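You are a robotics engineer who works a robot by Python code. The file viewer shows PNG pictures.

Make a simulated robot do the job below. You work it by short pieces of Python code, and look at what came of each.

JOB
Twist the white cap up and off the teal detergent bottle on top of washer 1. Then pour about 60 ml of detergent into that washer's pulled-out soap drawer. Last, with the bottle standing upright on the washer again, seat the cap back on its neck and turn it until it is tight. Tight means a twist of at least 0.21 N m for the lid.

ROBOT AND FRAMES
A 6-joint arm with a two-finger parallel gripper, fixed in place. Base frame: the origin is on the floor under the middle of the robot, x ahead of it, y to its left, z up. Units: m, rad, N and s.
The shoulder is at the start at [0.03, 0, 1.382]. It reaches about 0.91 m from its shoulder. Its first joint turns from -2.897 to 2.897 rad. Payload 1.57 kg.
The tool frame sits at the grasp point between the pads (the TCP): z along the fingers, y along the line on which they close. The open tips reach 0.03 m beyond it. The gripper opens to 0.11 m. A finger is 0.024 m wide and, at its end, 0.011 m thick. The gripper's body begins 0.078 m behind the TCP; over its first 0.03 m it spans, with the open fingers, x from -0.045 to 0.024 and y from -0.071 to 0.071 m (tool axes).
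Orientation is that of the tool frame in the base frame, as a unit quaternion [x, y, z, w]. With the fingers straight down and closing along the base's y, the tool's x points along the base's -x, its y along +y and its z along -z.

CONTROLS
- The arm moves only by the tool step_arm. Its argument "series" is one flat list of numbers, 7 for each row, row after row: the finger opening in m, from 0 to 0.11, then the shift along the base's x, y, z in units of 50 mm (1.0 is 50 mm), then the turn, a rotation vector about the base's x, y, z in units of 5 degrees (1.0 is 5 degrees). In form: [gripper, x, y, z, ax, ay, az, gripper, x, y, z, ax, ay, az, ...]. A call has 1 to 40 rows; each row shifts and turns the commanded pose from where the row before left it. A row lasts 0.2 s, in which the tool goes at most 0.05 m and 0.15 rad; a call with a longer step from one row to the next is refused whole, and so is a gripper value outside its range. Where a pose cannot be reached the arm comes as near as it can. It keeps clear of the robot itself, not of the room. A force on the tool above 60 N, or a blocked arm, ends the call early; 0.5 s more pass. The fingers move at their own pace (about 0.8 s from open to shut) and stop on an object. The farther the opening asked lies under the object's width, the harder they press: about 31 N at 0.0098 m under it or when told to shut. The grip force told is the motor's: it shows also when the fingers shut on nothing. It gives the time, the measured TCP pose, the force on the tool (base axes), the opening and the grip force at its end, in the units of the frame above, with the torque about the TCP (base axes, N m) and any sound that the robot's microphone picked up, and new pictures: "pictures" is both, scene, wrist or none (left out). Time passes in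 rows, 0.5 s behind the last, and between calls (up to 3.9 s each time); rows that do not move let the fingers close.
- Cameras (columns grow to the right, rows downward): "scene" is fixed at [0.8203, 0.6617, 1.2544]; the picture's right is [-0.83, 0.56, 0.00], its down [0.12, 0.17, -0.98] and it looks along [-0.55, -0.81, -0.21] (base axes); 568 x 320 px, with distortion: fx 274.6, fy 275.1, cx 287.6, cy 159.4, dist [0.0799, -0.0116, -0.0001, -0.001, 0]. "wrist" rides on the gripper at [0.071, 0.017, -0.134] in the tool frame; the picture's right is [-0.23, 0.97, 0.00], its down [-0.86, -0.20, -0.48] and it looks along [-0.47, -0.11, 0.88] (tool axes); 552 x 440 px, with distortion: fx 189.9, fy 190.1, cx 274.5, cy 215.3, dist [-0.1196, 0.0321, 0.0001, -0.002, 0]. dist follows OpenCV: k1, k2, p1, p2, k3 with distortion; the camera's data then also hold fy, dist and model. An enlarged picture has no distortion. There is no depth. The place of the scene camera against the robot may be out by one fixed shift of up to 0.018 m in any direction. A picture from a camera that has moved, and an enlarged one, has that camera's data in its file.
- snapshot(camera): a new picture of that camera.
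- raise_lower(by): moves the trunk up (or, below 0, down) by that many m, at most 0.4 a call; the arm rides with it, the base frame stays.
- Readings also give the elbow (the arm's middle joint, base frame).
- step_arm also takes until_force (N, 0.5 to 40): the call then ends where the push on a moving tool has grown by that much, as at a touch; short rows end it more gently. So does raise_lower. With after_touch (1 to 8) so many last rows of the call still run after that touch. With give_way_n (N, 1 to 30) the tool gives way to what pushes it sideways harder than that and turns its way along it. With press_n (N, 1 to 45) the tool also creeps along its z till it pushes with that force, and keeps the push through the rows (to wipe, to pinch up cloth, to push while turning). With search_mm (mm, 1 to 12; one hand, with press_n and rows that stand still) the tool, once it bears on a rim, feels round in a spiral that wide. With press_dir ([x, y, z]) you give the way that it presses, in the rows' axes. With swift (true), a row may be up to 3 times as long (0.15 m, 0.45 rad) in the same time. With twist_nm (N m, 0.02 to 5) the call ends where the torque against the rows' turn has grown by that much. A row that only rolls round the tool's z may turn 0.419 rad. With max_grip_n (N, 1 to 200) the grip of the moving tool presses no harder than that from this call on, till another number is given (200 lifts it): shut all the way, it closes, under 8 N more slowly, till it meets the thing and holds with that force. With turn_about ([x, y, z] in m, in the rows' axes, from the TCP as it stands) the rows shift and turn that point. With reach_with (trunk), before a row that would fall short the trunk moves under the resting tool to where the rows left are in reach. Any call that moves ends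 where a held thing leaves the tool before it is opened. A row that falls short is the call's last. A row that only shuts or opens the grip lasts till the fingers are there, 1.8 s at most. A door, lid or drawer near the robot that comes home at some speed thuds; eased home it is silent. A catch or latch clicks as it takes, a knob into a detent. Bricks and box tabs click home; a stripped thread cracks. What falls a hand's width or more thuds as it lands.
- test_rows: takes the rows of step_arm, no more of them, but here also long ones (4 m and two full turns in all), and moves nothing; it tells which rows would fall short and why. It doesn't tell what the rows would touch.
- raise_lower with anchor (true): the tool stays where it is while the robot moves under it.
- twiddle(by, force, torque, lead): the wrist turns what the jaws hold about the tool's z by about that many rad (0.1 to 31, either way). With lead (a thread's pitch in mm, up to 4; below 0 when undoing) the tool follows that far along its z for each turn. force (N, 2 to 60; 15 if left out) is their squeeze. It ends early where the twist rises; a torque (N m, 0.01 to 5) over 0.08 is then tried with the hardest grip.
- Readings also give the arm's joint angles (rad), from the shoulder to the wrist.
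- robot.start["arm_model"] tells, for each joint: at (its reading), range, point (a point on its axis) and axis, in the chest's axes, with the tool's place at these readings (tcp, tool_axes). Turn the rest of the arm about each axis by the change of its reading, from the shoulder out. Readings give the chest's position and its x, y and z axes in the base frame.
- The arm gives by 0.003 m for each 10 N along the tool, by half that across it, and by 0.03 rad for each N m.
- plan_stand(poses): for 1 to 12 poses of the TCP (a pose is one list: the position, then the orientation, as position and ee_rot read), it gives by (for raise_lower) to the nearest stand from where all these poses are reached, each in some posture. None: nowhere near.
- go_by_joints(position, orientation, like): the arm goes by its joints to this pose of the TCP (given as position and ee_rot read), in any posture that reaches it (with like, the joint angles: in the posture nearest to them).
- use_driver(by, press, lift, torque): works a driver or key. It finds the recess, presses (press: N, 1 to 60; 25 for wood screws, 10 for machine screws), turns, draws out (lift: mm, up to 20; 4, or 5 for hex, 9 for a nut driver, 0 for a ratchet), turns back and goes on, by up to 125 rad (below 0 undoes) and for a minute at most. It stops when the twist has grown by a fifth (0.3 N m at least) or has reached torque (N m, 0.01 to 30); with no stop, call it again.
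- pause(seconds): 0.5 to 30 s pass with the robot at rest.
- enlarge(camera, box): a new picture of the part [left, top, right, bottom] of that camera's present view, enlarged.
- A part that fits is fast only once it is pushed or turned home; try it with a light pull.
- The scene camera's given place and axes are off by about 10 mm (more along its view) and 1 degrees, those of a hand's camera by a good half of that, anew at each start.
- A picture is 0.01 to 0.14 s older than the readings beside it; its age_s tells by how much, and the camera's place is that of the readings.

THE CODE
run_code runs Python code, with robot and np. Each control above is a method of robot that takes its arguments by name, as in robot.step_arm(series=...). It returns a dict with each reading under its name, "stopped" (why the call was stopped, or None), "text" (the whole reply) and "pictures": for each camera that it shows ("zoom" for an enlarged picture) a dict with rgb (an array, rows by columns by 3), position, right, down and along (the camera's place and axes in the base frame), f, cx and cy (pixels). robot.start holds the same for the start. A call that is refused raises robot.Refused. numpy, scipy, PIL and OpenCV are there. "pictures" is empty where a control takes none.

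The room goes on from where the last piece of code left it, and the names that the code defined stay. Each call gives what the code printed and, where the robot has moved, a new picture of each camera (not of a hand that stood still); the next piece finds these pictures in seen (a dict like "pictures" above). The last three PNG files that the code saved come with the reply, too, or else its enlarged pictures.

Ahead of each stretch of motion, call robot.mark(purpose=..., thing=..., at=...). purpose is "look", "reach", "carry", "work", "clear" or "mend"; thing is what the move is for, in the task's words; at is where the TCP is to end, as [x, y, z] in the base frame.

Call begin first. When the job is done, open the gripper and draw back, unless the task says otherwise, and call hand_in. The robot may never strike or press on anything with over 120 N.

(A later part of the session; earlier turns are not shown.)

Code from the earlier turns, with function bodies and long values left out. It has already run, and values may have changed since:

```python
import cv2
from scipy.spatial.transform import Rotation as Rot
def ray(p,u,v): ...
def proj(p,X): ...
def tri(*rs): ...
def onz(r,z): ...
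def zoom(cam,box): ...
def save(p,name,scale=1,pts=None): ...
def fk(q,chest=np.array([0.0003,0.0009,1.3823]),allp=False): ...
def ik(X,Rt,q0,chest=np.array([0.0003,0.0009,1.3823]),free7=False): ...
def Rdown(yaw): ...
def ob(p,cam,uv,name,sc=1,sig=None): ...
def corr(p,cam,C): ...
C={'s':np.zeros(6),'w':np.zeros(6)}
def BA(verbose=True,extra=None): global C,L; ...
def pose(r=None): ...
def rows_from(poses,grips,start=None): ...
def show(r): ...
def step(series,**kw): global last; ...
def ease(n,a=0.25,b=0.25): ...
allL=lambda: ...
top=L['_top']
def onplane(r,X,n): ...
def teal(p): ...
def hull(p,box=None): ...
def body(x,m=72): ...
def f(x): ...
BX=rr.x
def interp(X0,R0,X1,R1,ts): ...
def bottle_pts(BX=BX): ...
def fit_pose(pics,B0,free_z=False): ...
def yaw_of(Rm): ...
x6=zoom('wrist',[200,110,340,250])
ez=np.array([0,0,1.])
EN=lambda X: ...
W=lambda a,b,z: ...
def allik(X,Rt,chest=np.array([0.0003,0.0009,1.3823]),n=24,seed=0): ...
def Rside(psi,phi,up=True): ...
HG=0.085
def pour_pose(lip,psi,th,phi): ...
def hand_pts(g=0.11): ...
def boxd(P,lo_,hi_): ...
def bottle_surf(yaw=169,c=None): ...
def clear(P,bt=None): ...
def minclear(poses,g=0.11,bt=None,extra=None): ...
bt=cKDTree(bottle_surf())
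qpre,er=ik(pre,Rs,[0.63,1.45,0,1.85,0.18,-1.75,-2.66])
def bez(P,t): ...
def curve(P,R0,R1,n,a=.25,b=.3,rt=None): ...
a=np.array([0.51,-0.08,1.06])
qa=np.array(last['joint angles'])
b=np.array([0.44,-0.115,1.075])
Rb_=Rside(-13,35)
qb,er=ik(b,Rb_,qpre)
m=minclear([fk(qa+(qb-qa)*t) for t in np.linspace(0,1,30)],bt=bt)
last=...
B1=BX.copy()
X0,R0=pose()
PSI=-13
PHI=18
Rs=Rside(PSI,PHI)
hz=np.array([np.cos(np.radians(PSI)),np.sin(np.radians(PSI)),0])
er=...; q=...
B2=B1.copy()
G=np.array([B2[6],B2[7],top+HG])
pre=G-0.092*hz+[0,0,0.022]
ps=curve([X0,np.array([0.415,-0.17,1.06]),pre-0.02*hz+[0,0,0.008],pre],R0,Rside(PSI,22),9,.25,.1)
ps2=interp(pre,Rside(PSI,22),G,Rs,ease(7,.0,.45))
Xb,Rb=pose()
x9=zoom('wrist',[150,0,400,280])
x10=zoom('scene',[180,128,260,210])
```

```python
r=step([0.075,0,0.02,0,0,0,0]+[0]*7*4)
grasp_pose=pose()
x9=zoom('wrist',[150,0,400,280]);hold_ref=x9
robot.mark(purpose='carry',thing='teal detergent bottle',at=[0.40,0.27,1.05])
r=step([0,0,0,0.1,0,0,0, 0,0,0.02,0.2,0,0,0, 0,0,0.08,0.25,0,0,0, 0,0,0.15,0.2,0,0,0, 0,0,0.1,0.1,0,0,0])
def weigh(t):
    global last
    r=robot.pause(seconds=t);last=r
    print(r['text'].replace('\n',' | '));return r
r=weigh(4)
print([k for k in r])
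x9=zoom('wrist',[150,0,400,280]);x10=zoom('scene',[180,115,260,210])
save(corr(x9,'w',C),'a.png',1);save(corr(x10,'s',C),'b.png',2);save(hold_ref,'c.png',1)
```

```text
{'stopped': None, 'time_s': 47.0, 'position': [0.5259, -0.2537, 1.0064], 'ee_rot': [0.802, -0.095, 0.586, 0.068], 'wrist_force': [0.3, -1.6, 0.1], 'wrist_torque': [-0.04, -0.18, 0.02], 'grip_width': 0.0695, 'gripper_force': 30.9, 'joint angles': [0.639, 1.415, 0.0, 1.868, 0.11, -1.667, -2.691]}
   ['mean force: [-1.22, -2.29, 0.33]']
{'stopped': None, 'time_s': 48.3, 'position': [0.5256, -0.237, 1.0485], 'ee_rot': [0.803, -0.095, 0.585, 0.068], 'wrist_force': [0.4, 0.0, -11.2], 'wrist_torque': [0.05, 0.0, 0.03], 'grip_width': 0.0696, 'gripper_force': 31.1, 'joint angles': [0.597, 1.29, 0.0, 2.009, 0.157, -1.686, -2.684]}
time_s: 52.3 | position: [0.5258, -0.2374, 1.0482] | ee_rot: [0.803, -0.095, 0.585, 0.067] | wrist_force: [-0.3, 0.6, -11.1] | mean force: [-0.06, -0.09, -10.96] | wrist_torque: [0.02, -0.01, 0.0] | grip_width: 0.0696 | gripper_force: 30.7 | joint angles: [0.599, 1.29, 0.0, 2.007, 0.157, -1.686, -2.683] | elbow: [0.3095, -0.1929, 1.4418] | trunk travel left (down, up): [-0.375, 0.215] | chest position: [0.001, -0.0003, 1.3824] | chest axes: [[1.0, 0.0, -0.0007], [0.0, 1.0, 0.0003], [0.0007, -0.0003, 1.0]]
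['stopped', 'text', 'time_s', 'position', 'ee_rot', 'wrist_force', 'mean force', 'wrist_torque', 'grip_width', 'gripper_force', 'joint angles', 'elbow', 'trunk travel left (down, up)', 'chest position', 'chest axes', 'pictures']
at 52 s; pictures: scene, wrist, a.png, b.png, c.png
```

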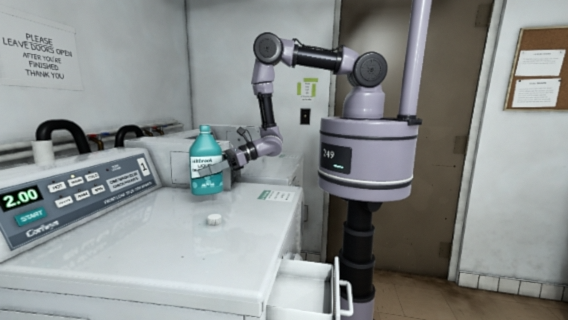

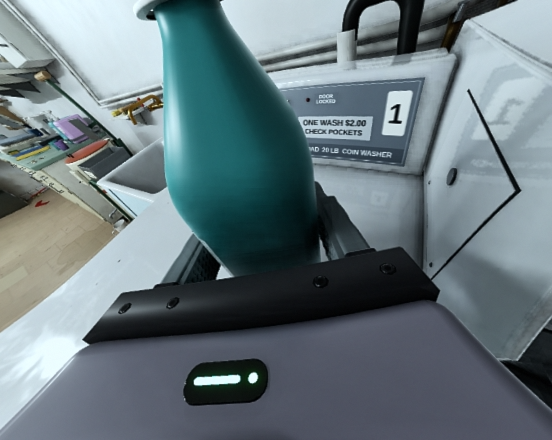

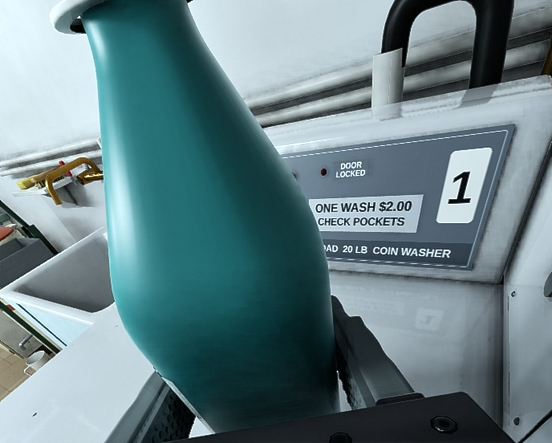

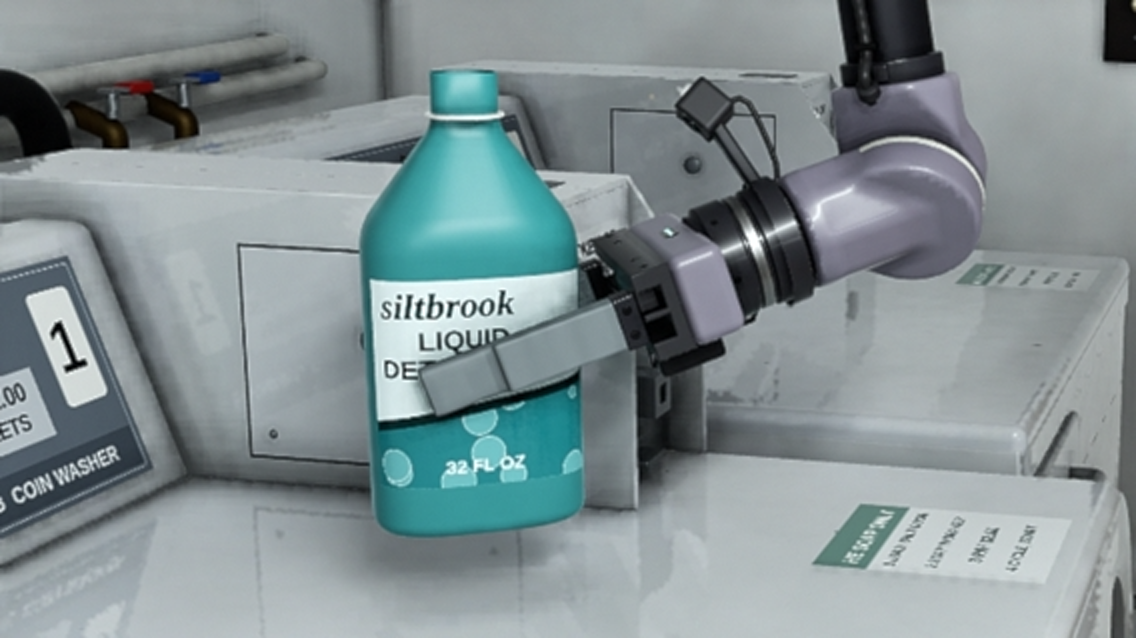

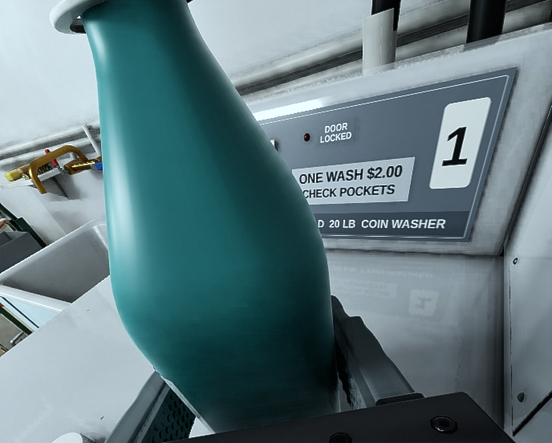

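```python
zs=np.arange(0.003,0.226,0.001)
kk=np.interp(zs,[0,.008,.142,.154,.165,.2,.205,.226],[.92,1,1,.96,.84,.34,.32,.32])
def retained(th,a=.0495,b=.034,ex=3.2):
    ys=np.linspace(-1,1,201);w=2*(1-abs(ys)**ex)**(1/ex)
    t=np.radians(th);h=0.226*np.cos(t)-0.32*b*np.sin(t)
    Y=kk[:,None]*b*ys[None];Hh=zs[:,None]*np.cos(t)-Y*np.sin(t)
    dV=(kk**2)[:,None]*a*b*w[None]*(ys[1]-ys[0])*0.001
    return (dV*np.clip((h-Hh)/0.001+.5,0,1)).sum()*1e6
for th in [0,20,30,40,45,50,55,60,62,64,66,68,70,72,74,76,78,80,85]:
    print(th,round(retained(th)),round(retained(th,.0495,.0495,2)*.034/.0495*1.14))
```

```text
0 1054 1056
20 1052 1052
30 1051 1050
40 1049 1048
45 1048 1045
50 1046 1038
55 1044 1020
60 1034 993
62 1026 978
64 1016 961
66 1003 940
68 987 915
70 967 885
72 943 848
74 911 802
76 870 746
78 813 686
80 739 623
85 531 460
at 52 s; pictures: none, as the robot has not moved
```

```python
Xg,Rg_=grasp_pose
BCg=np.array([0.5257,-0.2538,top])
Bt=(bottle_surf(167,BCg)-Xg)@Rg_      # bottle in tool frame
up_t=Rg_.T@ez; lip_t=(BCg+[0,0,0.226]-Xg)@Rg_+np.array([0,0.011,0])
print('lip_t',lip_t,'up',up_t, 'tool y',Rg_[:,1])
PS=27
def ppose(th,zl,a=0.47,b=-0.168,psi=None):
    psi=PS if psi is None else psi
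    ps_=np.radians(psi);ax=np.array([np.cos(ps_),np.sin(ps_),0])
    Rt=Rot.from_rotvec(ax*np.radians(th)).as_matrix()@Rside(psi,PHI)
    return W(a,b,zl)-Rt@lip_t,Rt
ths=[0,15,30,40,50,55,60,65,70,75,80,85,90];zl=[]
for th in ths:
    for z in np.arange(1.2,0.88,-0.002):
        m=minclear([ppose(th,z)],g=0.07,extra=Bt)
        if min(m.values())<0.02: break
    zl.append(z+0.002);X,Rt=ppose(th,z+0.002);q,er=ik(X,Rt,[-0.7,1.7,0,1.85,0.9,-2.16,-1.78]);pp=fk(q,allp=True)[2]
    print(th,round(z+.002,3),min(m,key=m.get),X.round(3),q.round(2),round(er,4),np.linalg.norm(pp[5][:2]).round(3))
```

```text
lip_t [ 0.1339  0.0108 -0.0429] up [ 0.9526 -0.0023 -0.3041] tool y [-0.232  -0.9727 -0.0023]
0 1.1 drawer [0.445 0.225 0.959] [-0.52  1.6   0.    1.98  0.76 -2.09 -2.41] 0.0 0.267
15 1.11 dfront [0.428 0.257 0.977] [-0.59  1.55  0.    2.03  0.76 -2.11 -2.13] 0.0 0.268
30 1.096 dfront [0.414 0.286 0.98 ] [-0.65  1.57  0.    2.01  0.76 -2.15 -1.84] 0.0 0.269
40 1.05 dfront [0.405 0.303 0.949] [-0.68  1.67  0.    1.88  0.76 -2.16 -1.66] 0.0 0.27
50 1.018 dfront [0.398 0.317 0.936] [-0.71  1.73  0.    1.8   0.76 -2.19 -1.47] 0.0 0.271
55 1.008 dfront [0.395 0.323 0.936] [-0.72  1.75  0.    1.78  0.77 -2.22 -1.38] 0.0 0.271
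60 0.99 dfront [0.392 0.329 0.929] [-0.73  1.78  0.    1.73  0.78 -2.23 -1.28] 0.0 0.272
65 0.984 dfront [0.39  0.333 0.934] [-0.73  1.78  0.    1.73  0.8  -2.27 -1.17] 0.0 0.272
70 0.978 dfront [0.388 0.336 0.94 ] [-0.74  1.78  0.    1.73  0.82 -2.31 -1.07] 0.0 0.272
75 0.966 dfront [0.387 0.339 0.94 ] [-0.74  1.8   0.    1.7   0.84 -2.35 -0.96] 0.0 0.273
80 0.946 dfront [0.386 0.34  0.932] [-0.74  1.84  0.    1.64  0.85 -2.37 -0.86] 0.0 0.273
85 0.934 dfront [0.386 0.341 0.933] [-0.74  1.86  0.    1.62  0.87 -2.4  -0.76] 0.0 0.273
90 0.924 dfront [0.386 0.34  0.935] [-0.74  1.87  0.    1.6   0.89 -2.44 -0.64] 0.0 0.273
at 52 s; pictures: none, as the robot has not moved
```

```python
def pp_(th):
    X,Rt=ppose(th,1.0,0.47,-0.162)
    X[2]=np.interp(th,[0,20,30,40,50,60,70,80,95],[1.0,0.995,0.98,0.952,0.936,0.929,0.928,0.928,0.93]);return X,Rt
for th in [20,30,40,50,60,65,70,75,80]:
    m=minclear([pp_(th)],g=0.07,extra=Bt);print(th,min(m,key=m.get),min(m.values()),(pp_(th)[0]+pp_(th)[1]@lip_t).round(3))
def carry_path(X0,psi0,th0,X1,psi1,th1,n,zfun,thfun,a=.3,b=.3,rb=0.0):
    out=[]
    r0,r1=np.hypot(*X0[:2]),np.hypot(*X1[:2]);a0,a1=np.arctan2(X0[1],X0[0]),np.arctan2(X1[1],X1[0])
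    for u in ease(n,a,b):
        rr=r0+(r1-r0)*u+rb*np.sin(np.pi*u);aa=a0+(a1-a0)*u;psi=psi0+(psi1-psi0)*u;th=th0+(th1-th0)*thfun(u)
        ax=np.array([np.cos(np.radians(psi)),np.sin(np.radians(psi)),0])
        out.append((np.array([rr*np.cos(aa),rr*np.sin(aa),zfun(u)]),Rot.from_rotvec(ax*np.radians(th)).as_matrix()@Rside(psi,PHI)))
    return out
sm=lambda u,a,b:(lambda t:t*t*(3-2*t))(np.clip((u-a)/(b-a),0,1))
X0,R0=pose();X1,R1=pp_(20)
ps=carry_path(X0,-13,0,X1,PS,20,22,lambda u:X0[2]+0.008*sm(u,0,.2)+(X1[2]-X0[2]-0.008)*sm(u,.78,1.0),lambda u:sm(u,.7,1),rb=-0.01)
print(minclear(ps,g=0.07,extra=Bt))
q=np.array(last['joint angles']);rad=[]
for X,Rt in ps:
    q,er=ik(X,Rt,q);rad.append(np.linalg.norm(fk(q,allp=True)[2][5][:2]).round(3))
print(min(rad),q)
ser=rows_from(ps,0)
t=robot.test_rows(series=rows_from(ps+[pp_(t) for t in range(25,90,5)],0))['text'];print(t)
if t.startswith('every row'):
    robot.mark(purpose='carry',thing='teal detergent bottle',at=[float(v) for v in X1])
    r=step(ser)
    x10=zoom('scene',[230,150,400,320]);save(corr(x10,'s',C),'b.png',2,[pose()[0]+pose()[1]@lip_t,W(.47,-.162,.853),W(.47,-.162,.80)])
```

```text
20 dfront 0.034 [0.446 0.22  1.123]
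30 dfront 0.024 [0.446 0.22  1.096]
40 dfront 0.024 [0.446 0.22  1.053]
50 dfront 0.023 [0.446 0.22  1.018]
60 dfront 0.021 [0.446 0.22  0.99 ]
65 dfront 0.015 [0.446 0.22  0.978]
70 dfront 0.016 [0.446 0.22  0.966]
75 dfront 0.021 [0.446 0.22  0.954]
80 dfront 0.022 [0.446 0.22  0.942]
{'washer': 0.042, 'coin': 0.04, 'panel': 0.131, 'drawer': 0.05, 'dfront': 0.034, 'handle': 0.064}
0.267 [-0.6326  1.5088  0.      2.0785  0.7857 -2.1336 -2.0175]
every row is in reach
{'stopped': None, 'time_s': 57.2, 'position': [0.4176, 0.2736, 0.9949], 'ee_rot': [0.798, 0.09, 0.529, -0.274], 'wrist_force': [0.3, -0.1, -12.0], 'wrist_torque': [0.0, 0.02, 0.01], 'grip_width': 0.0696, 'gripper_force': 31.0, 'joint angles': [-0.637, 1.506, 0.0, 2.082, 0.784, -2.136, -2.018]}
at 57 s; pictures: scene, wrist, b.png
```

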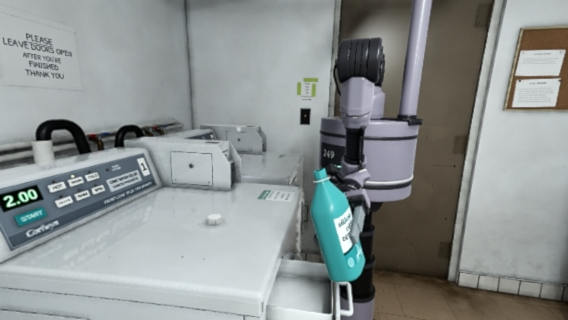

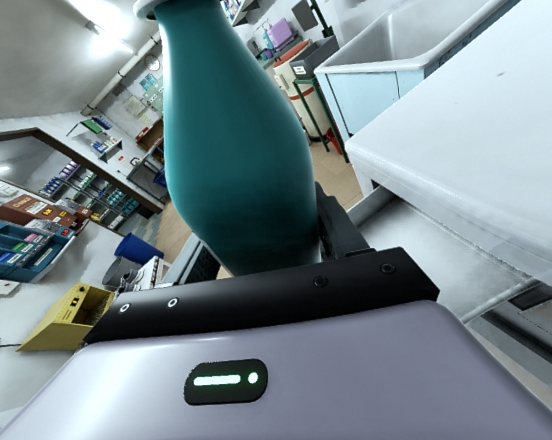

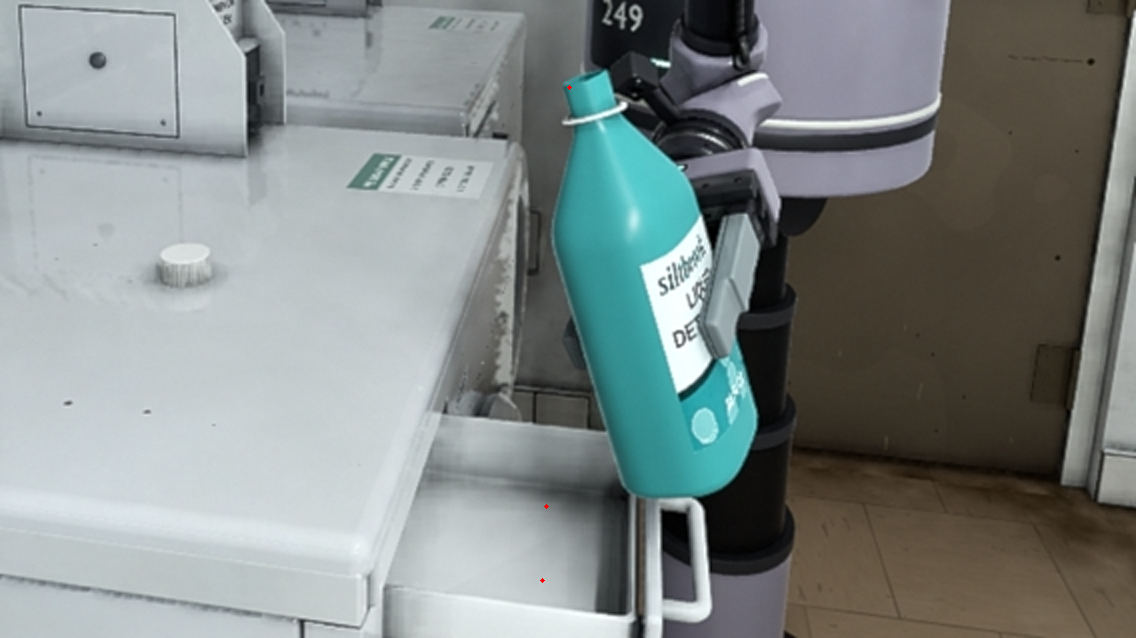

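```python
WL=[]
def weigh(t):
    global last
    r=robot.pause(seconds=t);last=r
    WL.append((TH,t,r['mean force'],r['time_s']));print('th',TH,'t',t,'mean',r['mean force'],'time',r['time_s'],'tq',r['wrist_torque'],r['stopped']);return r
TH=20
weigh(15)
def tilt(th,n,a=.3,b=.3,**kw):
    global TH
    ps=[pp_(TH+(th-TH)*u) for u in ease(n,a,b)]
    r=step(rows_from(ps,0,start=pp_(TH)),**kw);TH=th;return r
def look(tag='b.png'):
    z=zoom('scene',[265,190,365,320]);X,Rt=pose();lp=X+Rt@lip_t
    print('tilt',np.degrees(np.arccos((Rt@up_t)[2])).round(2),'lip EN',EN(lp))
    save(corr(z,'s',C),tag,2);return z
robot.mark(purpose='work',thing='pour detergent into the soap drawer',at=[float(v) for v in pp_(70)[0]])
tilt(45,10);zA=look()
```

```text
th 20 t 15 mean [0.0, 0.02, -11.02] time 72.2 tq [-0.01, -0.01, 0.01] None
{'stopped': None, 'time_s': 74.5, 'position': [0.3968, 0.3167, 0.9458], 'ee_rot': [0.779, -0.042, 0.455, -0.429], 'wrist_force': [-0.4, 0.2, -11.4], 'wrist_torque': [-0.04, 0.03, 0.03], 'grip_width': 0.0696, 'gripper_force': 31.7, 'joint angles': [-0.721, 1.691, 0.0, 1.85, 0.782, -2.178, -1.56]}
tilt 44.85 lip EN [ 0.4717 -0.1607  1.0376]
at 75 s; pictures: scene, wrist, b.png
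```

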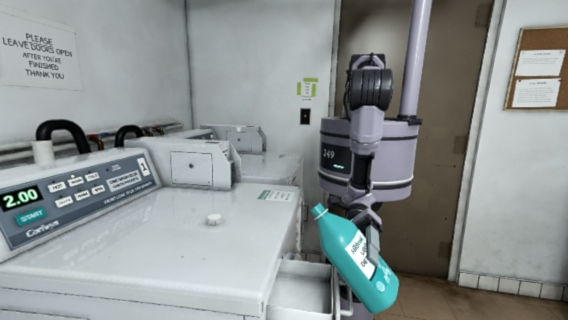

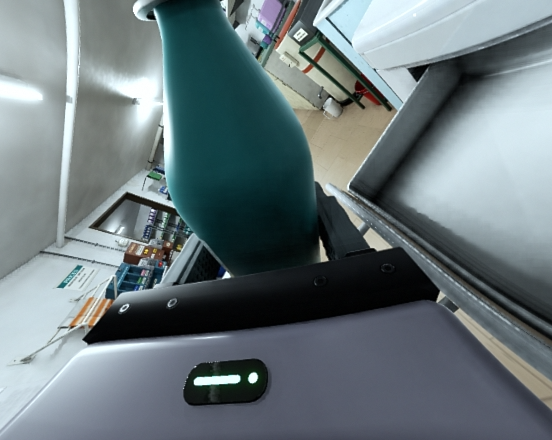

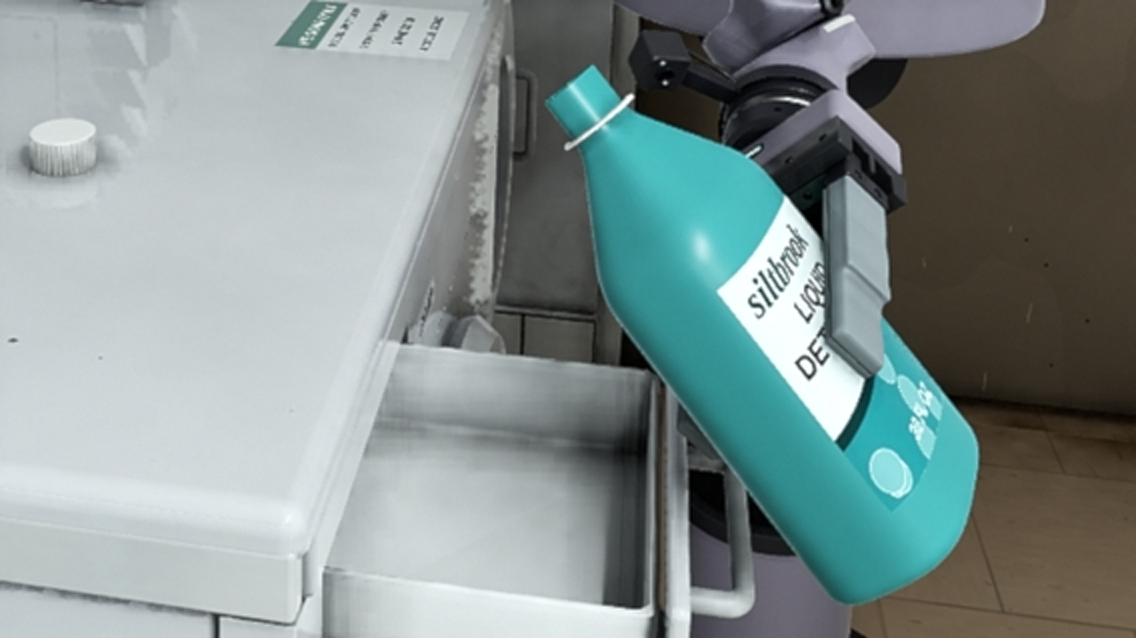

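```python
def chroma(z):
    im=cv2.GaussianBlur(z['rgb'].astype(np.float32),(0,0),0.7)
    return im.max(2)-im.min(2)
def wet(z):
    c=chroma(z);X,Rt=pose();lp=X+Rt@lip_t;p=corr(z,'s',C)
    u,v=proj(p,lp)[0];v=int(v)+10;u=int(u)
    a=(c[v:300,max(u-45,200):u+5]>25).sum()
    b=(c[225:290,185:315]>20).sum()
    return int(a),int(b)
print(wet(zA))
for th,n in [(50,3),(54,3),(57,2),(59,2),(61,2)]:
    tilt(th,n);z=look();w=wet(z);print(th,w)
    if w[0]>15 or w[1]>40: break
zw=zoom('wrist',[250,0,552,300]);save(zw,'a.png',2)
```

```text
(12, 0)
{'stopped': None, 'time_s': 75.6, 'position': [0.3928, 0.3242, 0.9364], 'ee_rot': [0.77, -0.069, 0.439, -0.458], 'wrist_force': [0.5, 0.0, -10.5], 'wrist_torque': [-0.03, 0.0, 0.02], 'grip_width': 0.0696, 'gripper_force': 31.1, 'joint angles': [-0.735, 1.731, 0.0, 1.796, 0.791, -2.197, -1.464]}
tilt 49.85 lip EN [ 0.4714 -0.1597  1.0185]
50 (13, 0)
{'stopped': None, 'time_s': 76.7, 'position': [0.3906, 0.3276, 0.9323], 'ee_rot': [0.761, -0.09, 0.425, -0.481], 'wrist_force': [0.1, 0.8, -11.3], 'wrist_torque': [-0.09, 0.0, 0.01], 'grip_width': 0.0696, 'gripper_force': 31.1, 'joint angles': [-0.745, 1.754, 0.0, 1.766, 0.801, -2.215, -1.386]}
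tilt 53.89 lip EN [ 0.4703 -0.1609  1.0061]
54 (3, 0)
{'stopped': None, 'time_s': 77.6, 'position': [0.3901, 0.332, 0.9315], 'ee_rot': [0.756, -0.106, 0.412, -0.497], 'wrist_force': [0.0, 1.0, -10.8], 'wrist_torque': [-0.04, 0.03, 0.02], 'grip_width': 0.0696, 'gripper_force': 31.0, 'joint angles': [-0.75, 1.763, 0.0, 1.751, 0.801, -2.222, -1.33]}
tilt 56.93 lip EN [ 0.4723 -0.1611  0.9989]
57 (1, 0)
{'stopped': None, 'time_s': 78.4, 'position': [0.3877, 0.3339, 0.9296], 'ee_rot': [0.752, -0.115, 0.406, -0.506], 'wrist_force': [-0.2, 0.3, -11.3], 'wrist_torque': [-0.04, 0.0, -0.05], 'grip_width': 0.0696, 'gripper_force': 30.9, 'joint angles': [-0.756, 1.773, 0.0, 1.735, 0.806, -2.229, -1.297]}
tilt 58.6 lip EN [ 0.4712 -0.1598  0.9933]
59 (3, 0)
{'stopped': None, 'time_s': 79.0, 'position': [0.3874, 0.3355, 0.9293], 'ee_rot': [0.746, -0.126, 0.398, -0.519], 'wrist_force': [0.2, -0.3, -11.1], 'wrist_torque': [-0.07, -0.01, -0.01], 'grip_width': 0.0696, 'gripper_force': 31.0, 'joint angles': [-0.757, 1.784, 0.0, 1.721, 0.813, -2.243, -1.25]}
tilt 60.86 lip EN [ 0.4713 -0.1607  0.988 ]
61 (1, 0)
at 79 s; pictures: scene, wrist, b.png, a.png
```

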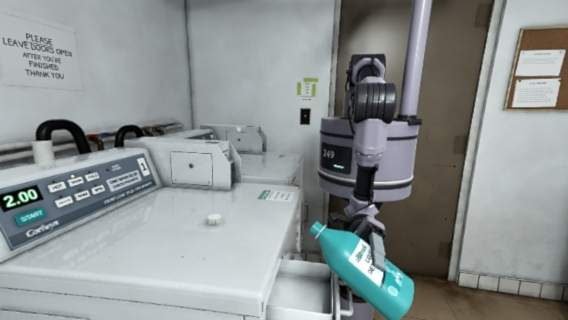

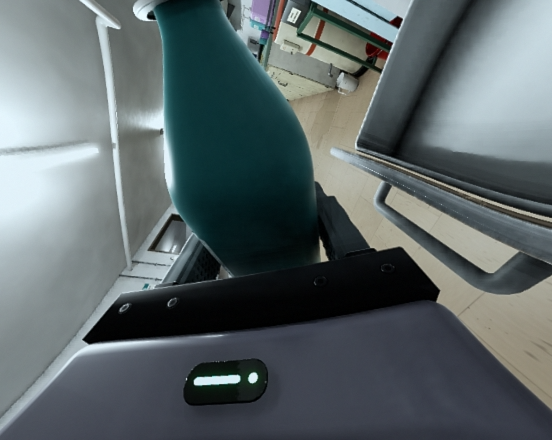

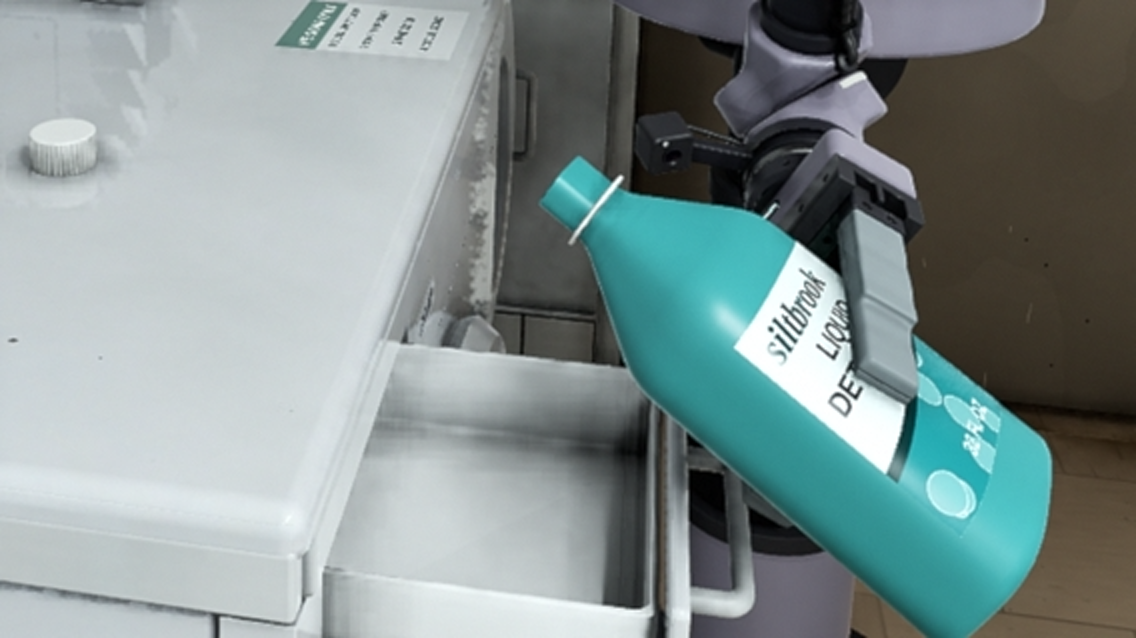

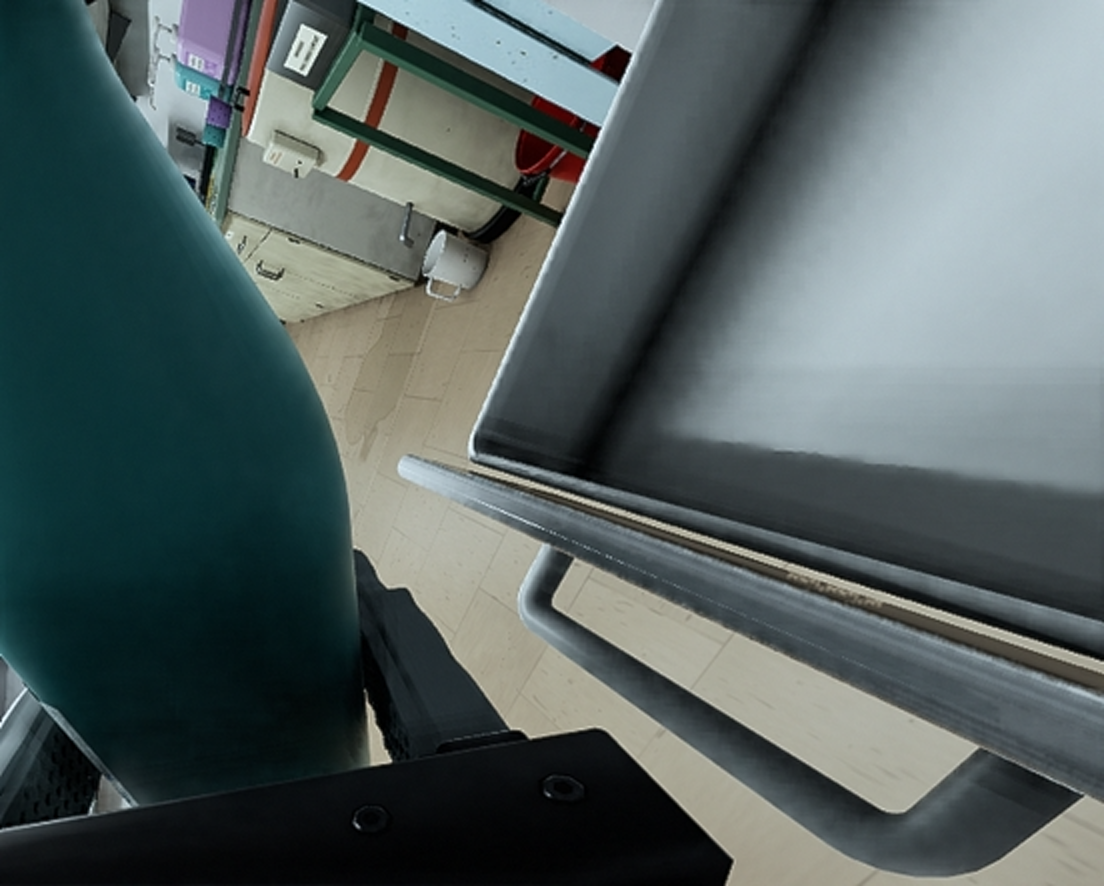

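```python
for th,n in [(63,2),(65,2),(67,2),(69,2),(71,2)]:
    tilt(th,n);z=look();w=wet(z);print(th,w)
    if w[0]>15 or w[1]>40: break
zw=zoom('wrist',[250,0,552,300]);save(zw,'a.png',2)
```

```text
{'stopped': None, 'time_s': 79.8, 'position': [0.3866, 0.3393, 0.9288], 'ee_rot': [0.742, -0.135, 0.39, -0.529], 'wrist_force': [-0.1, -1.6, -11.7], 'wrist_torque': [-0.1, 0.0, 0.01], 'grip_width': 0.0696, 'gripper_force': 31.1, 'joint angles': [-0.763, 1.789, 0.0, 1.709, 0.813, -2.244, -1.216]}
tilt 62.7 lip EN [ 0.4731 -0.1593  0.9834]
63 (3, 0)
{'stopped': None, 'time_s': 80.5, 'position': [0.3841, 0.3391, 0.9288], 'ee_rot': [0.736, -0.146, 0.382, -0.539], 'wrist_force': [0.2, -0.2, -10.7], 'wrist_torque': [-0.05, 0.0, 0.04], 'grip_width': 0.0696, 'gripper_force': 31.2, 'joint angles': [-0.766, 1.799, 0.0, 1.7, 0.827, -2.265, -1.171]}
tilt 64.75 lip EN [ 0.4704 -0.1594  0.9787]
65 (3, 0)
{'stopped': None, 'time_s': 81.2, 'position': [0.3839, 0.339, 0.9285], 'ee_rot': [0.731, -0.157, 0.374, -0.549], 'wrist_force': [0.3, -0.6, -10.7], 'wrist_torque': [-0.06, 0.0, -0.02], 'grip_width': 0.0696, 'gripper_force': 31.1, 'joint angles': [-0.768, 1.806, 0.0, 1.691, 0.831, -2.276, -1.129]}
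tilt 66.77 lip EN [ 0.4695 -0.1609  0.9737]
67 (0, 0)
{'stopped': None, 'time_s': 82.0, 'position': [0.384, 0.3413, 0.9279], 'ee_rot': [0.723, -0.166, 0.367, -0.561], 'wrist_force': [0.9, -0.2, -10.6], 'wrist_torque': [-0.06, -0.02, -0.01], 'grip_width': 0.0696, 'gripper_force': 30.9, 'joint angles': [-0.771, 1.819, 0.0, 1.672, 0.841, -2.292, -1.089]}
tilt 68.84 lip EN [ 0.4706 -0.1607  0.9683]
69 (0, 0)
{'stopped': None, 'time_s': 82.7, 'position': [0.3833, 0.3438, 0.9289], 'ee_rot': [0.72, -0.176, 0.358, -0.568], 'wrist_force': [-0.7, 0.1, -10.7], 'wrist_torque': [-0.05, 0.01, 0.03], 'grip_width': 0.0696, 'gripper_force': 31.1, 'joint angles': [-0.775, 1.819, 0.0, 1.669, 0.845, -2.295, -1.052]}
tilt 70.57 lip EN [ 0.4717 -0.1597  0.9652]
71 (0, 0)
at 83 s; pictures: scene, wrist, b.png, a.png
```

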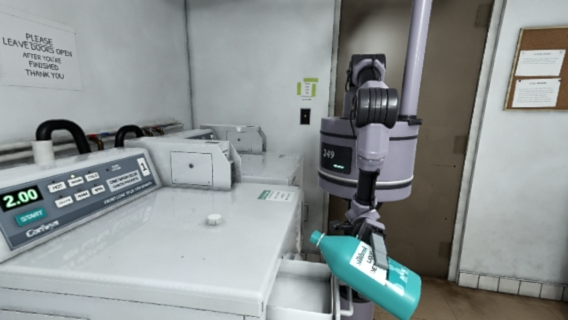

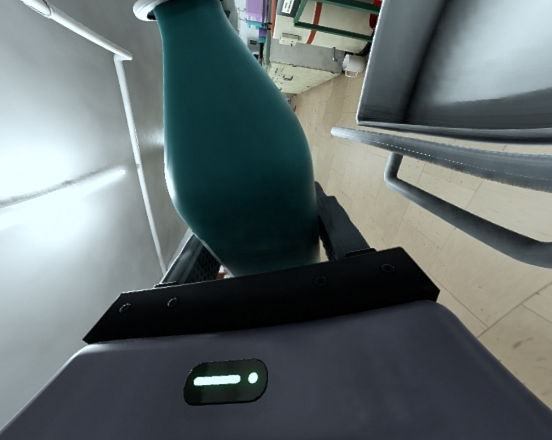

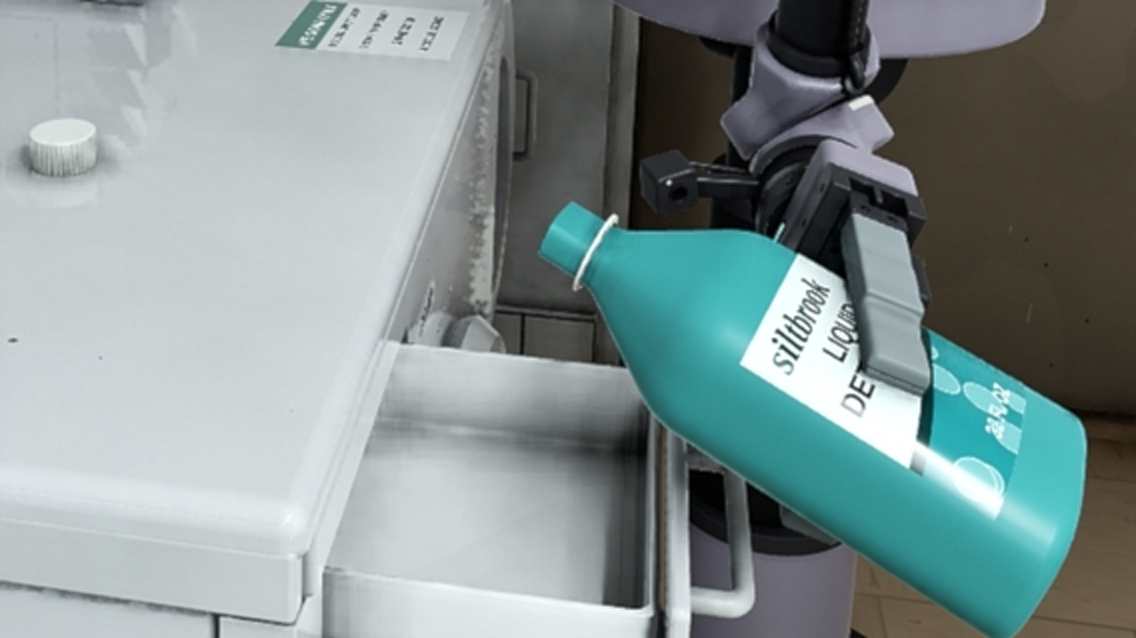

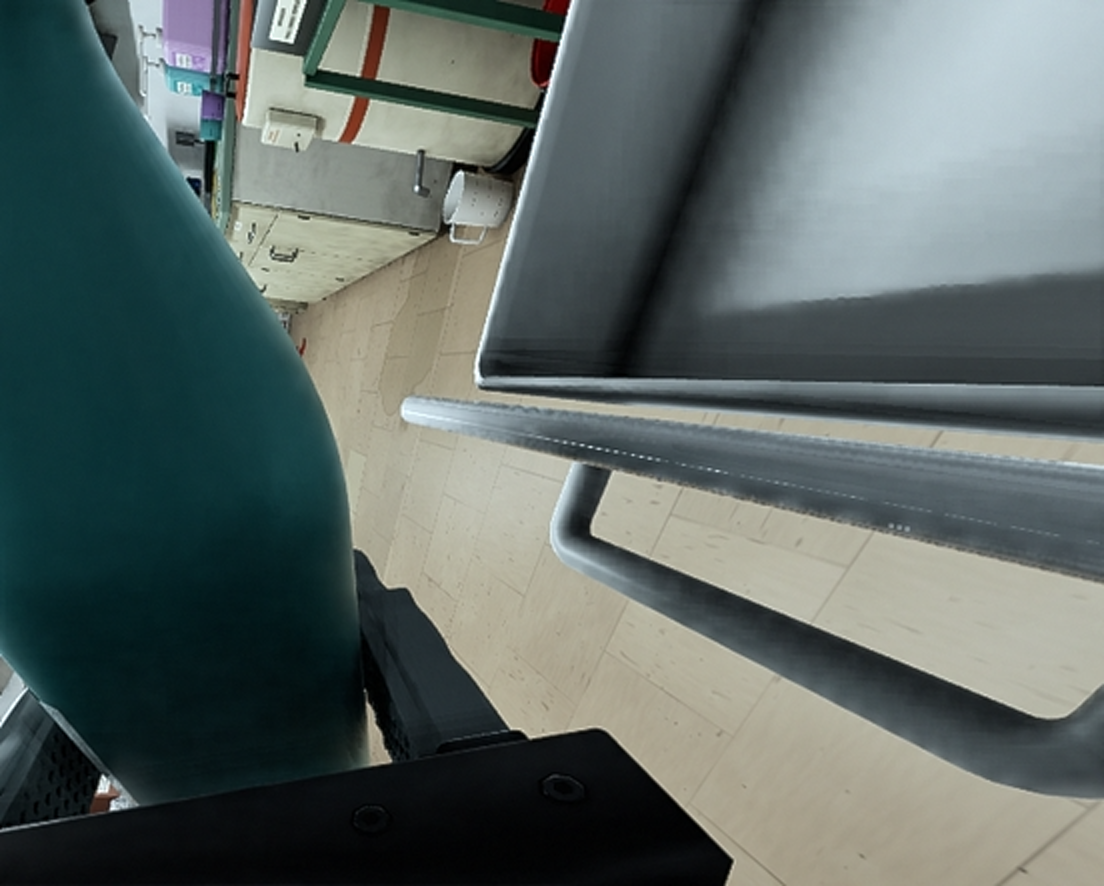

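```python
weigh(3);z=look();w=wet(z);print(w)
if w[0]<=15 and w[1]<=40 and last['mean force'][2]<-10.75:
  for th in [72.5,74,75.5,77]:
    tilt(th,3);z=look();w=wet(z);print(th,w)
    if w[0]>15 or w[1]>40: break
zw=zoom('wrist',[250,0,552,300]);save(zw,'a.png',2)
```

```text
th 71 t 3 mean [-0.06, -0.04, -10.95] time 85.7 tq [-0.02, 0.02, 0.0] None
tilt 70.57 lip EN [ 0.4717 -0.1599  0.9653]
(2, 0)
{'stopped': None, 'time_s': 86.8, 'position': [0.3832, 0.3433, 0.9294], 'ee_rot': [0.715, -0.182, 0.348, -0.578], 'wrist_force': [-0.5, -0.1, -10.8], 'wrist_torque': [-0.03, -0.03, 0.02], 'grip_width': 0.0696, 'gripper_force': 30.8, 'joint angles': [-0.766, 1.822, 0.0, 1.665, 0.833, -2.307, -1.023]}
tilt 72.36 lip EN [ 0.472  -0.1613  0.9614]
72.5 (0, 0)
{'stopped': None, 'time_s': 88.2, 'position': [0.3832, 0.3439, 0.929], 'ee_rot': [0.709, -0.189, 0.343, -0.586], 'wrist_force': [0.6, 1.1, -11.0], 'wrist_torque': [-0.07, -0.01, 0.01], 'grip_width': 0.0696, 'gripper_force': 31.5, 'joint angles': [-0.764, 1.833, 0.0, 1.651, 0.841, -2.323, -0.988]}
tilt 73.85 lip EN [ 0.472  -0.1615  0.9574]
74 (0, 0)
{'stopped': None, 'time_s': 89.9, 'position': [0.3822, 0.3443, 0.9284], 'ee_rot': [0.706, -0.195, 0.337, -0.591], 'wrist_force': [-0.4, 0.1, -12.2], 'wrist_torque': [-0.02, 0.0, 0.01], 'grip_width': 0.0696, 'gripper_force': 31.1, 'joint angles': [-0.766, 1.834, 0.0, 1.649, 0.846, -2.33, -0.963]}
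tilt 75.02 lip EN [ 0.4716 -0.1611  0.954 ]
75.5 (0, 0)
{'stopped': None, 'time_s': 91.6, 'position': [0.3801, 0.3446, 0.928], 'ee_rot': [0.699, -0.205, 0.329, -0.601], 'wrist_force': [0.0, -0.3, -11.0], 'wrist_torque': [-0.07, 0.01, -0.03], 'grip_width': 0.0696, 'gripper_force': 30.7, 'joint angles': [-0.77, 1.843, 0.0, 1.639, 0.86, -2.347, -0.92]}
tilt 77.04 lip EN [ 0.4699 -0.1602  0.9487]
77 (23, 0)
at 92 s; pictures: scene, wrist, b.png, a.png
```

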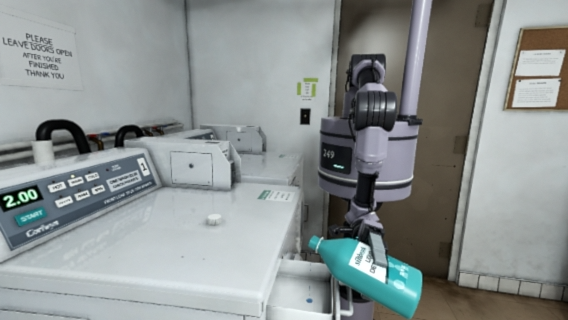

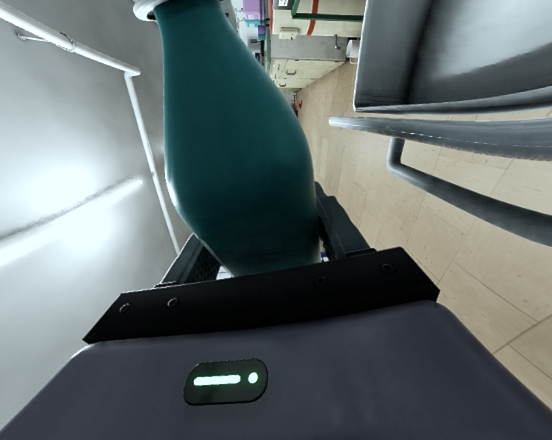

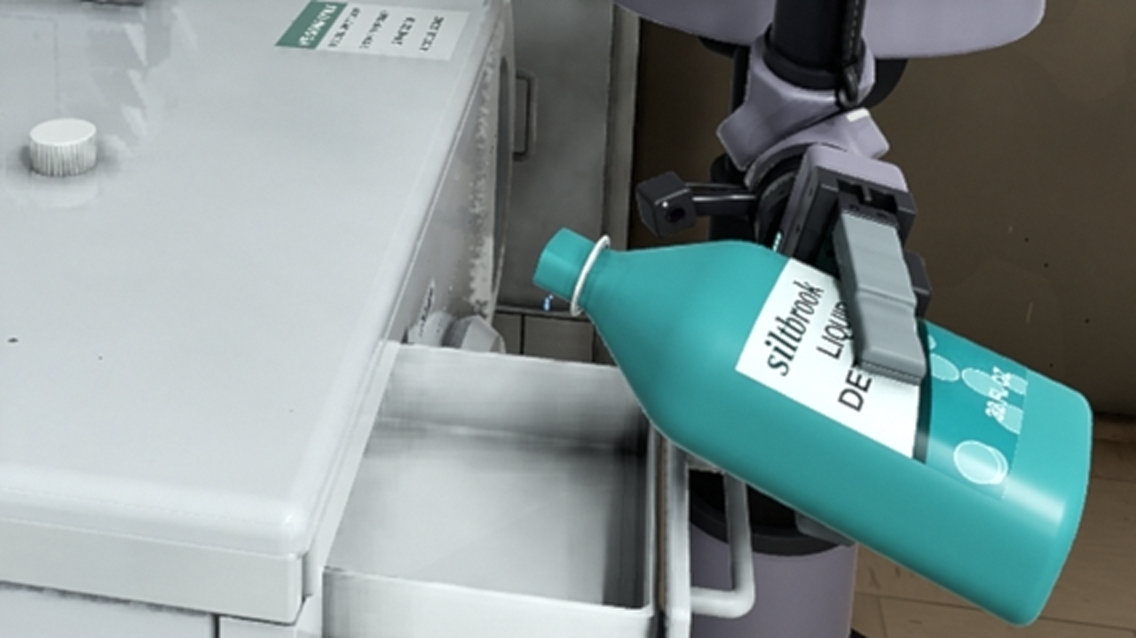

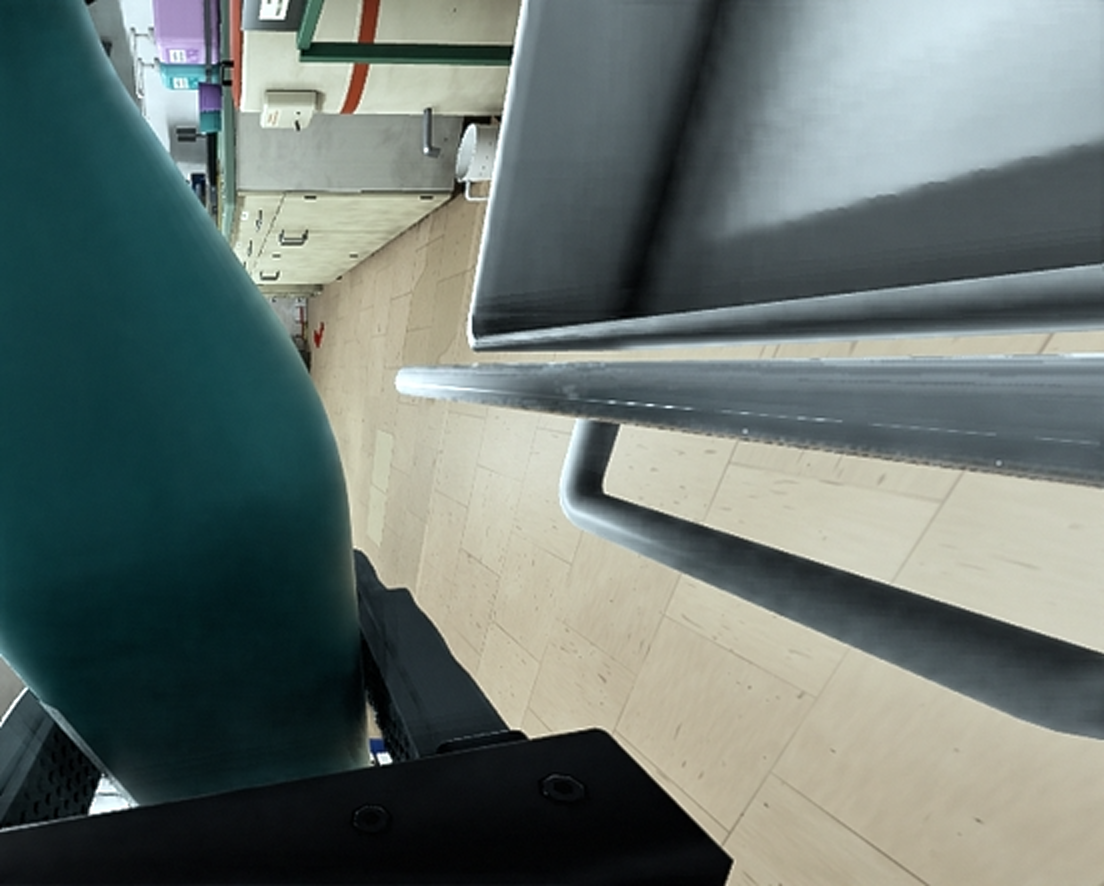

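```python
def lookd(tag):
    r=robot.enlarge(camera='scene',box=[270,230,350,320]);z=r['pictures']['zoom'];save(z,tag,2);print(r['text'][:60].replace('\n',' '),blue(z));return z
def blue(z):
    im=z['rgb'].astype(int);return int(((im[...,2]-im[...,0]>30)&(im[...,2]-im[...,1]>15)).sum())
zA=lookd('a.png')
weigh(3);zB=lookd('b.png')
```

```text
3.69 times; it has an f, cx and cy of its own 2284
th 77 t 3 mean [0.04, 0.03, -10.92] time 100.0 tq [0.0, 0.0, -0.01] None
3.69 times; it has an f, cx and cy of its own 4039
at 100 s; pictures: scene, wrist, a.png, b.png
```

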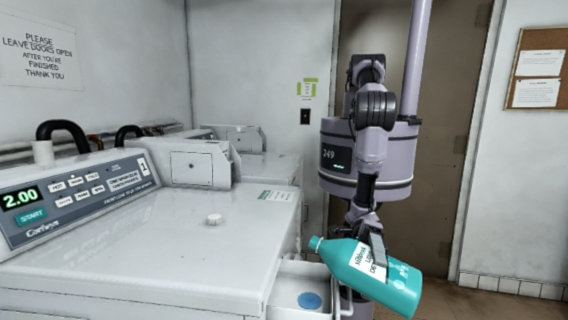

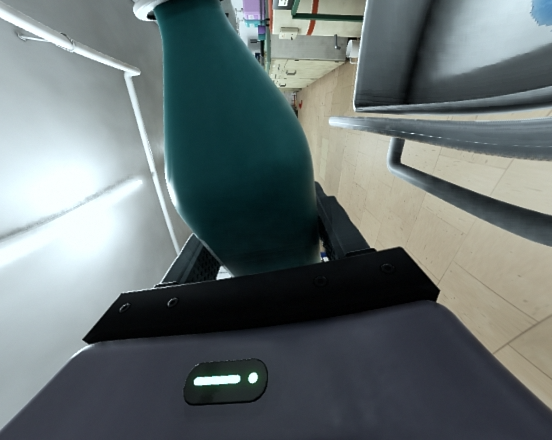

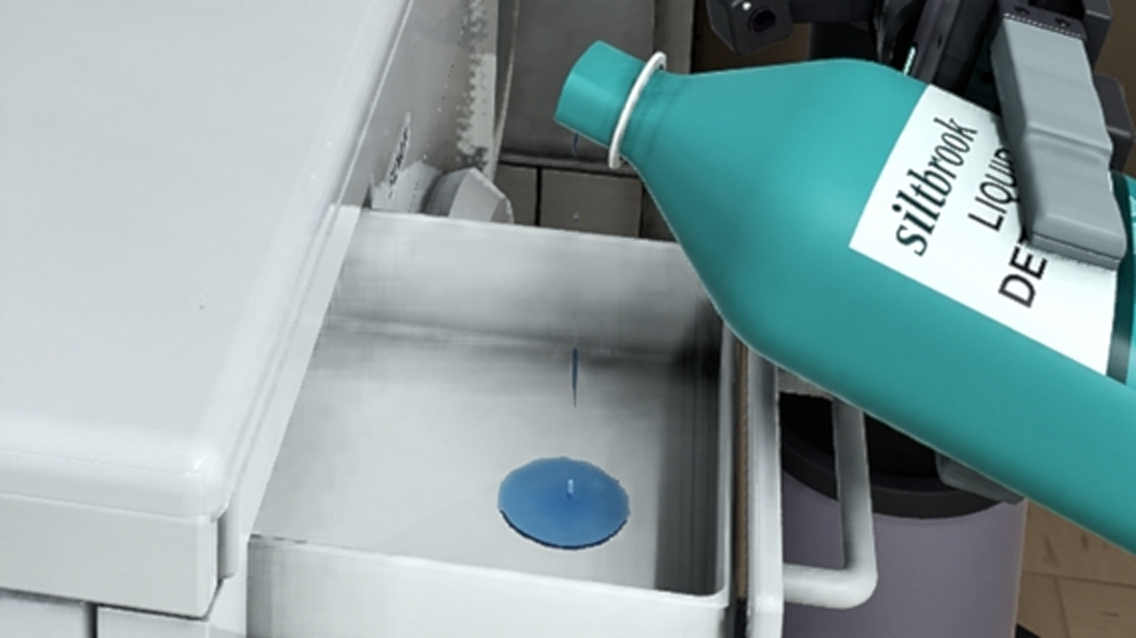

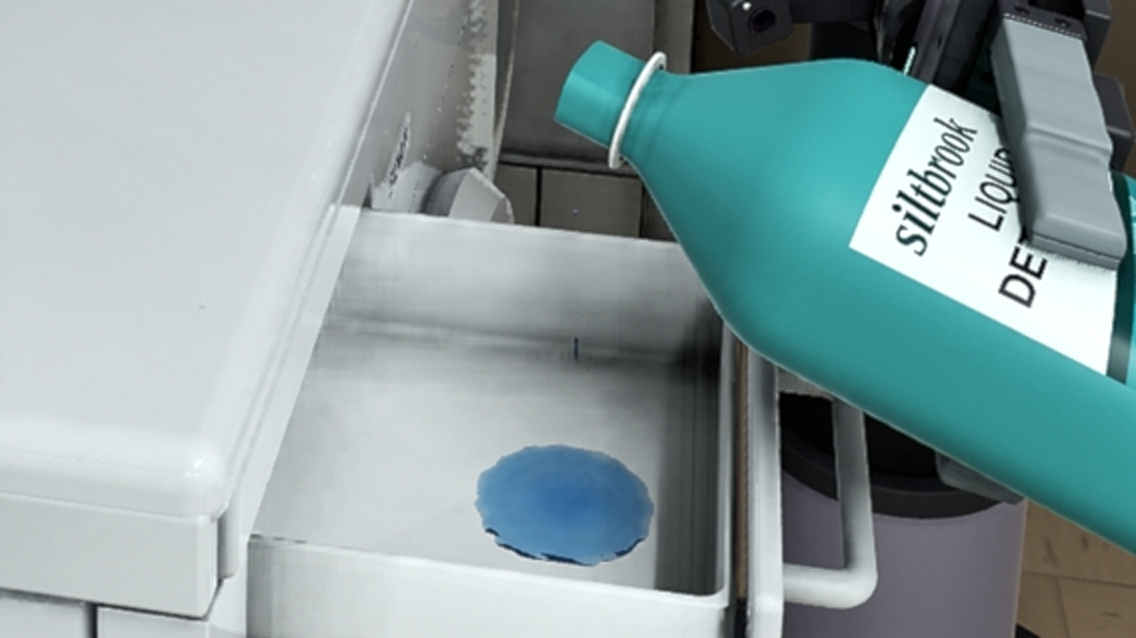

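```python
tilt(78.2,2);zA=lookd('a.png')
for i in range(3):
    weigh(3);z=lookd('b.png' if i==0 else 'c.png')
    if last['mean force'][2]>-10.5: break
look('d.png')
import os;os.remove('d.png')
```

```text
{'stopped': None, 'time_s': 104.9, 'position': [0.3815, 0.3449, 0.9283], 'ee_rot': [0.697, -0.211, 0.325, -0.603], 'wrist_force': [-0.6, -0.1, -10.5], 'wrist_torque': [-0.02, 0.02, 0.0], 'grip_width': 0.0696, 'gripper_force': 30.8, 'joint angles': [-0.771, 1.843, 0.0, 1.637, 0.862, -2.347, -0.902]}
3.69 times; it has an f, cx and cy of its own 5939
th 78.2 t 3 mean [-0.07, -0.09, -10.92] time 108.6 tq [-0.04, 0.04, 0.02] None
3.69 times; it has an f, cx and cy of its own 8081
th 78.2 t 3 mean [0.05, 0.04, -10.79] time 112.2 tq [-0.05, 0.02, 0.0] None
3.69 times; it has an f, cx and cy of its own 10628
th 78.2 t 3 mean [0.02, 0.15, -10.7] time 115.8 tq [-0.03, -0.01, 0.03] None
3.69 times; it has an f, cx and cy of its own 11616
tilt 77.87 lip EN [ 0.4706 -0.161   0.9469]
at 117 s; pictures: scene, wrist, a.png, b.png, c.png
```

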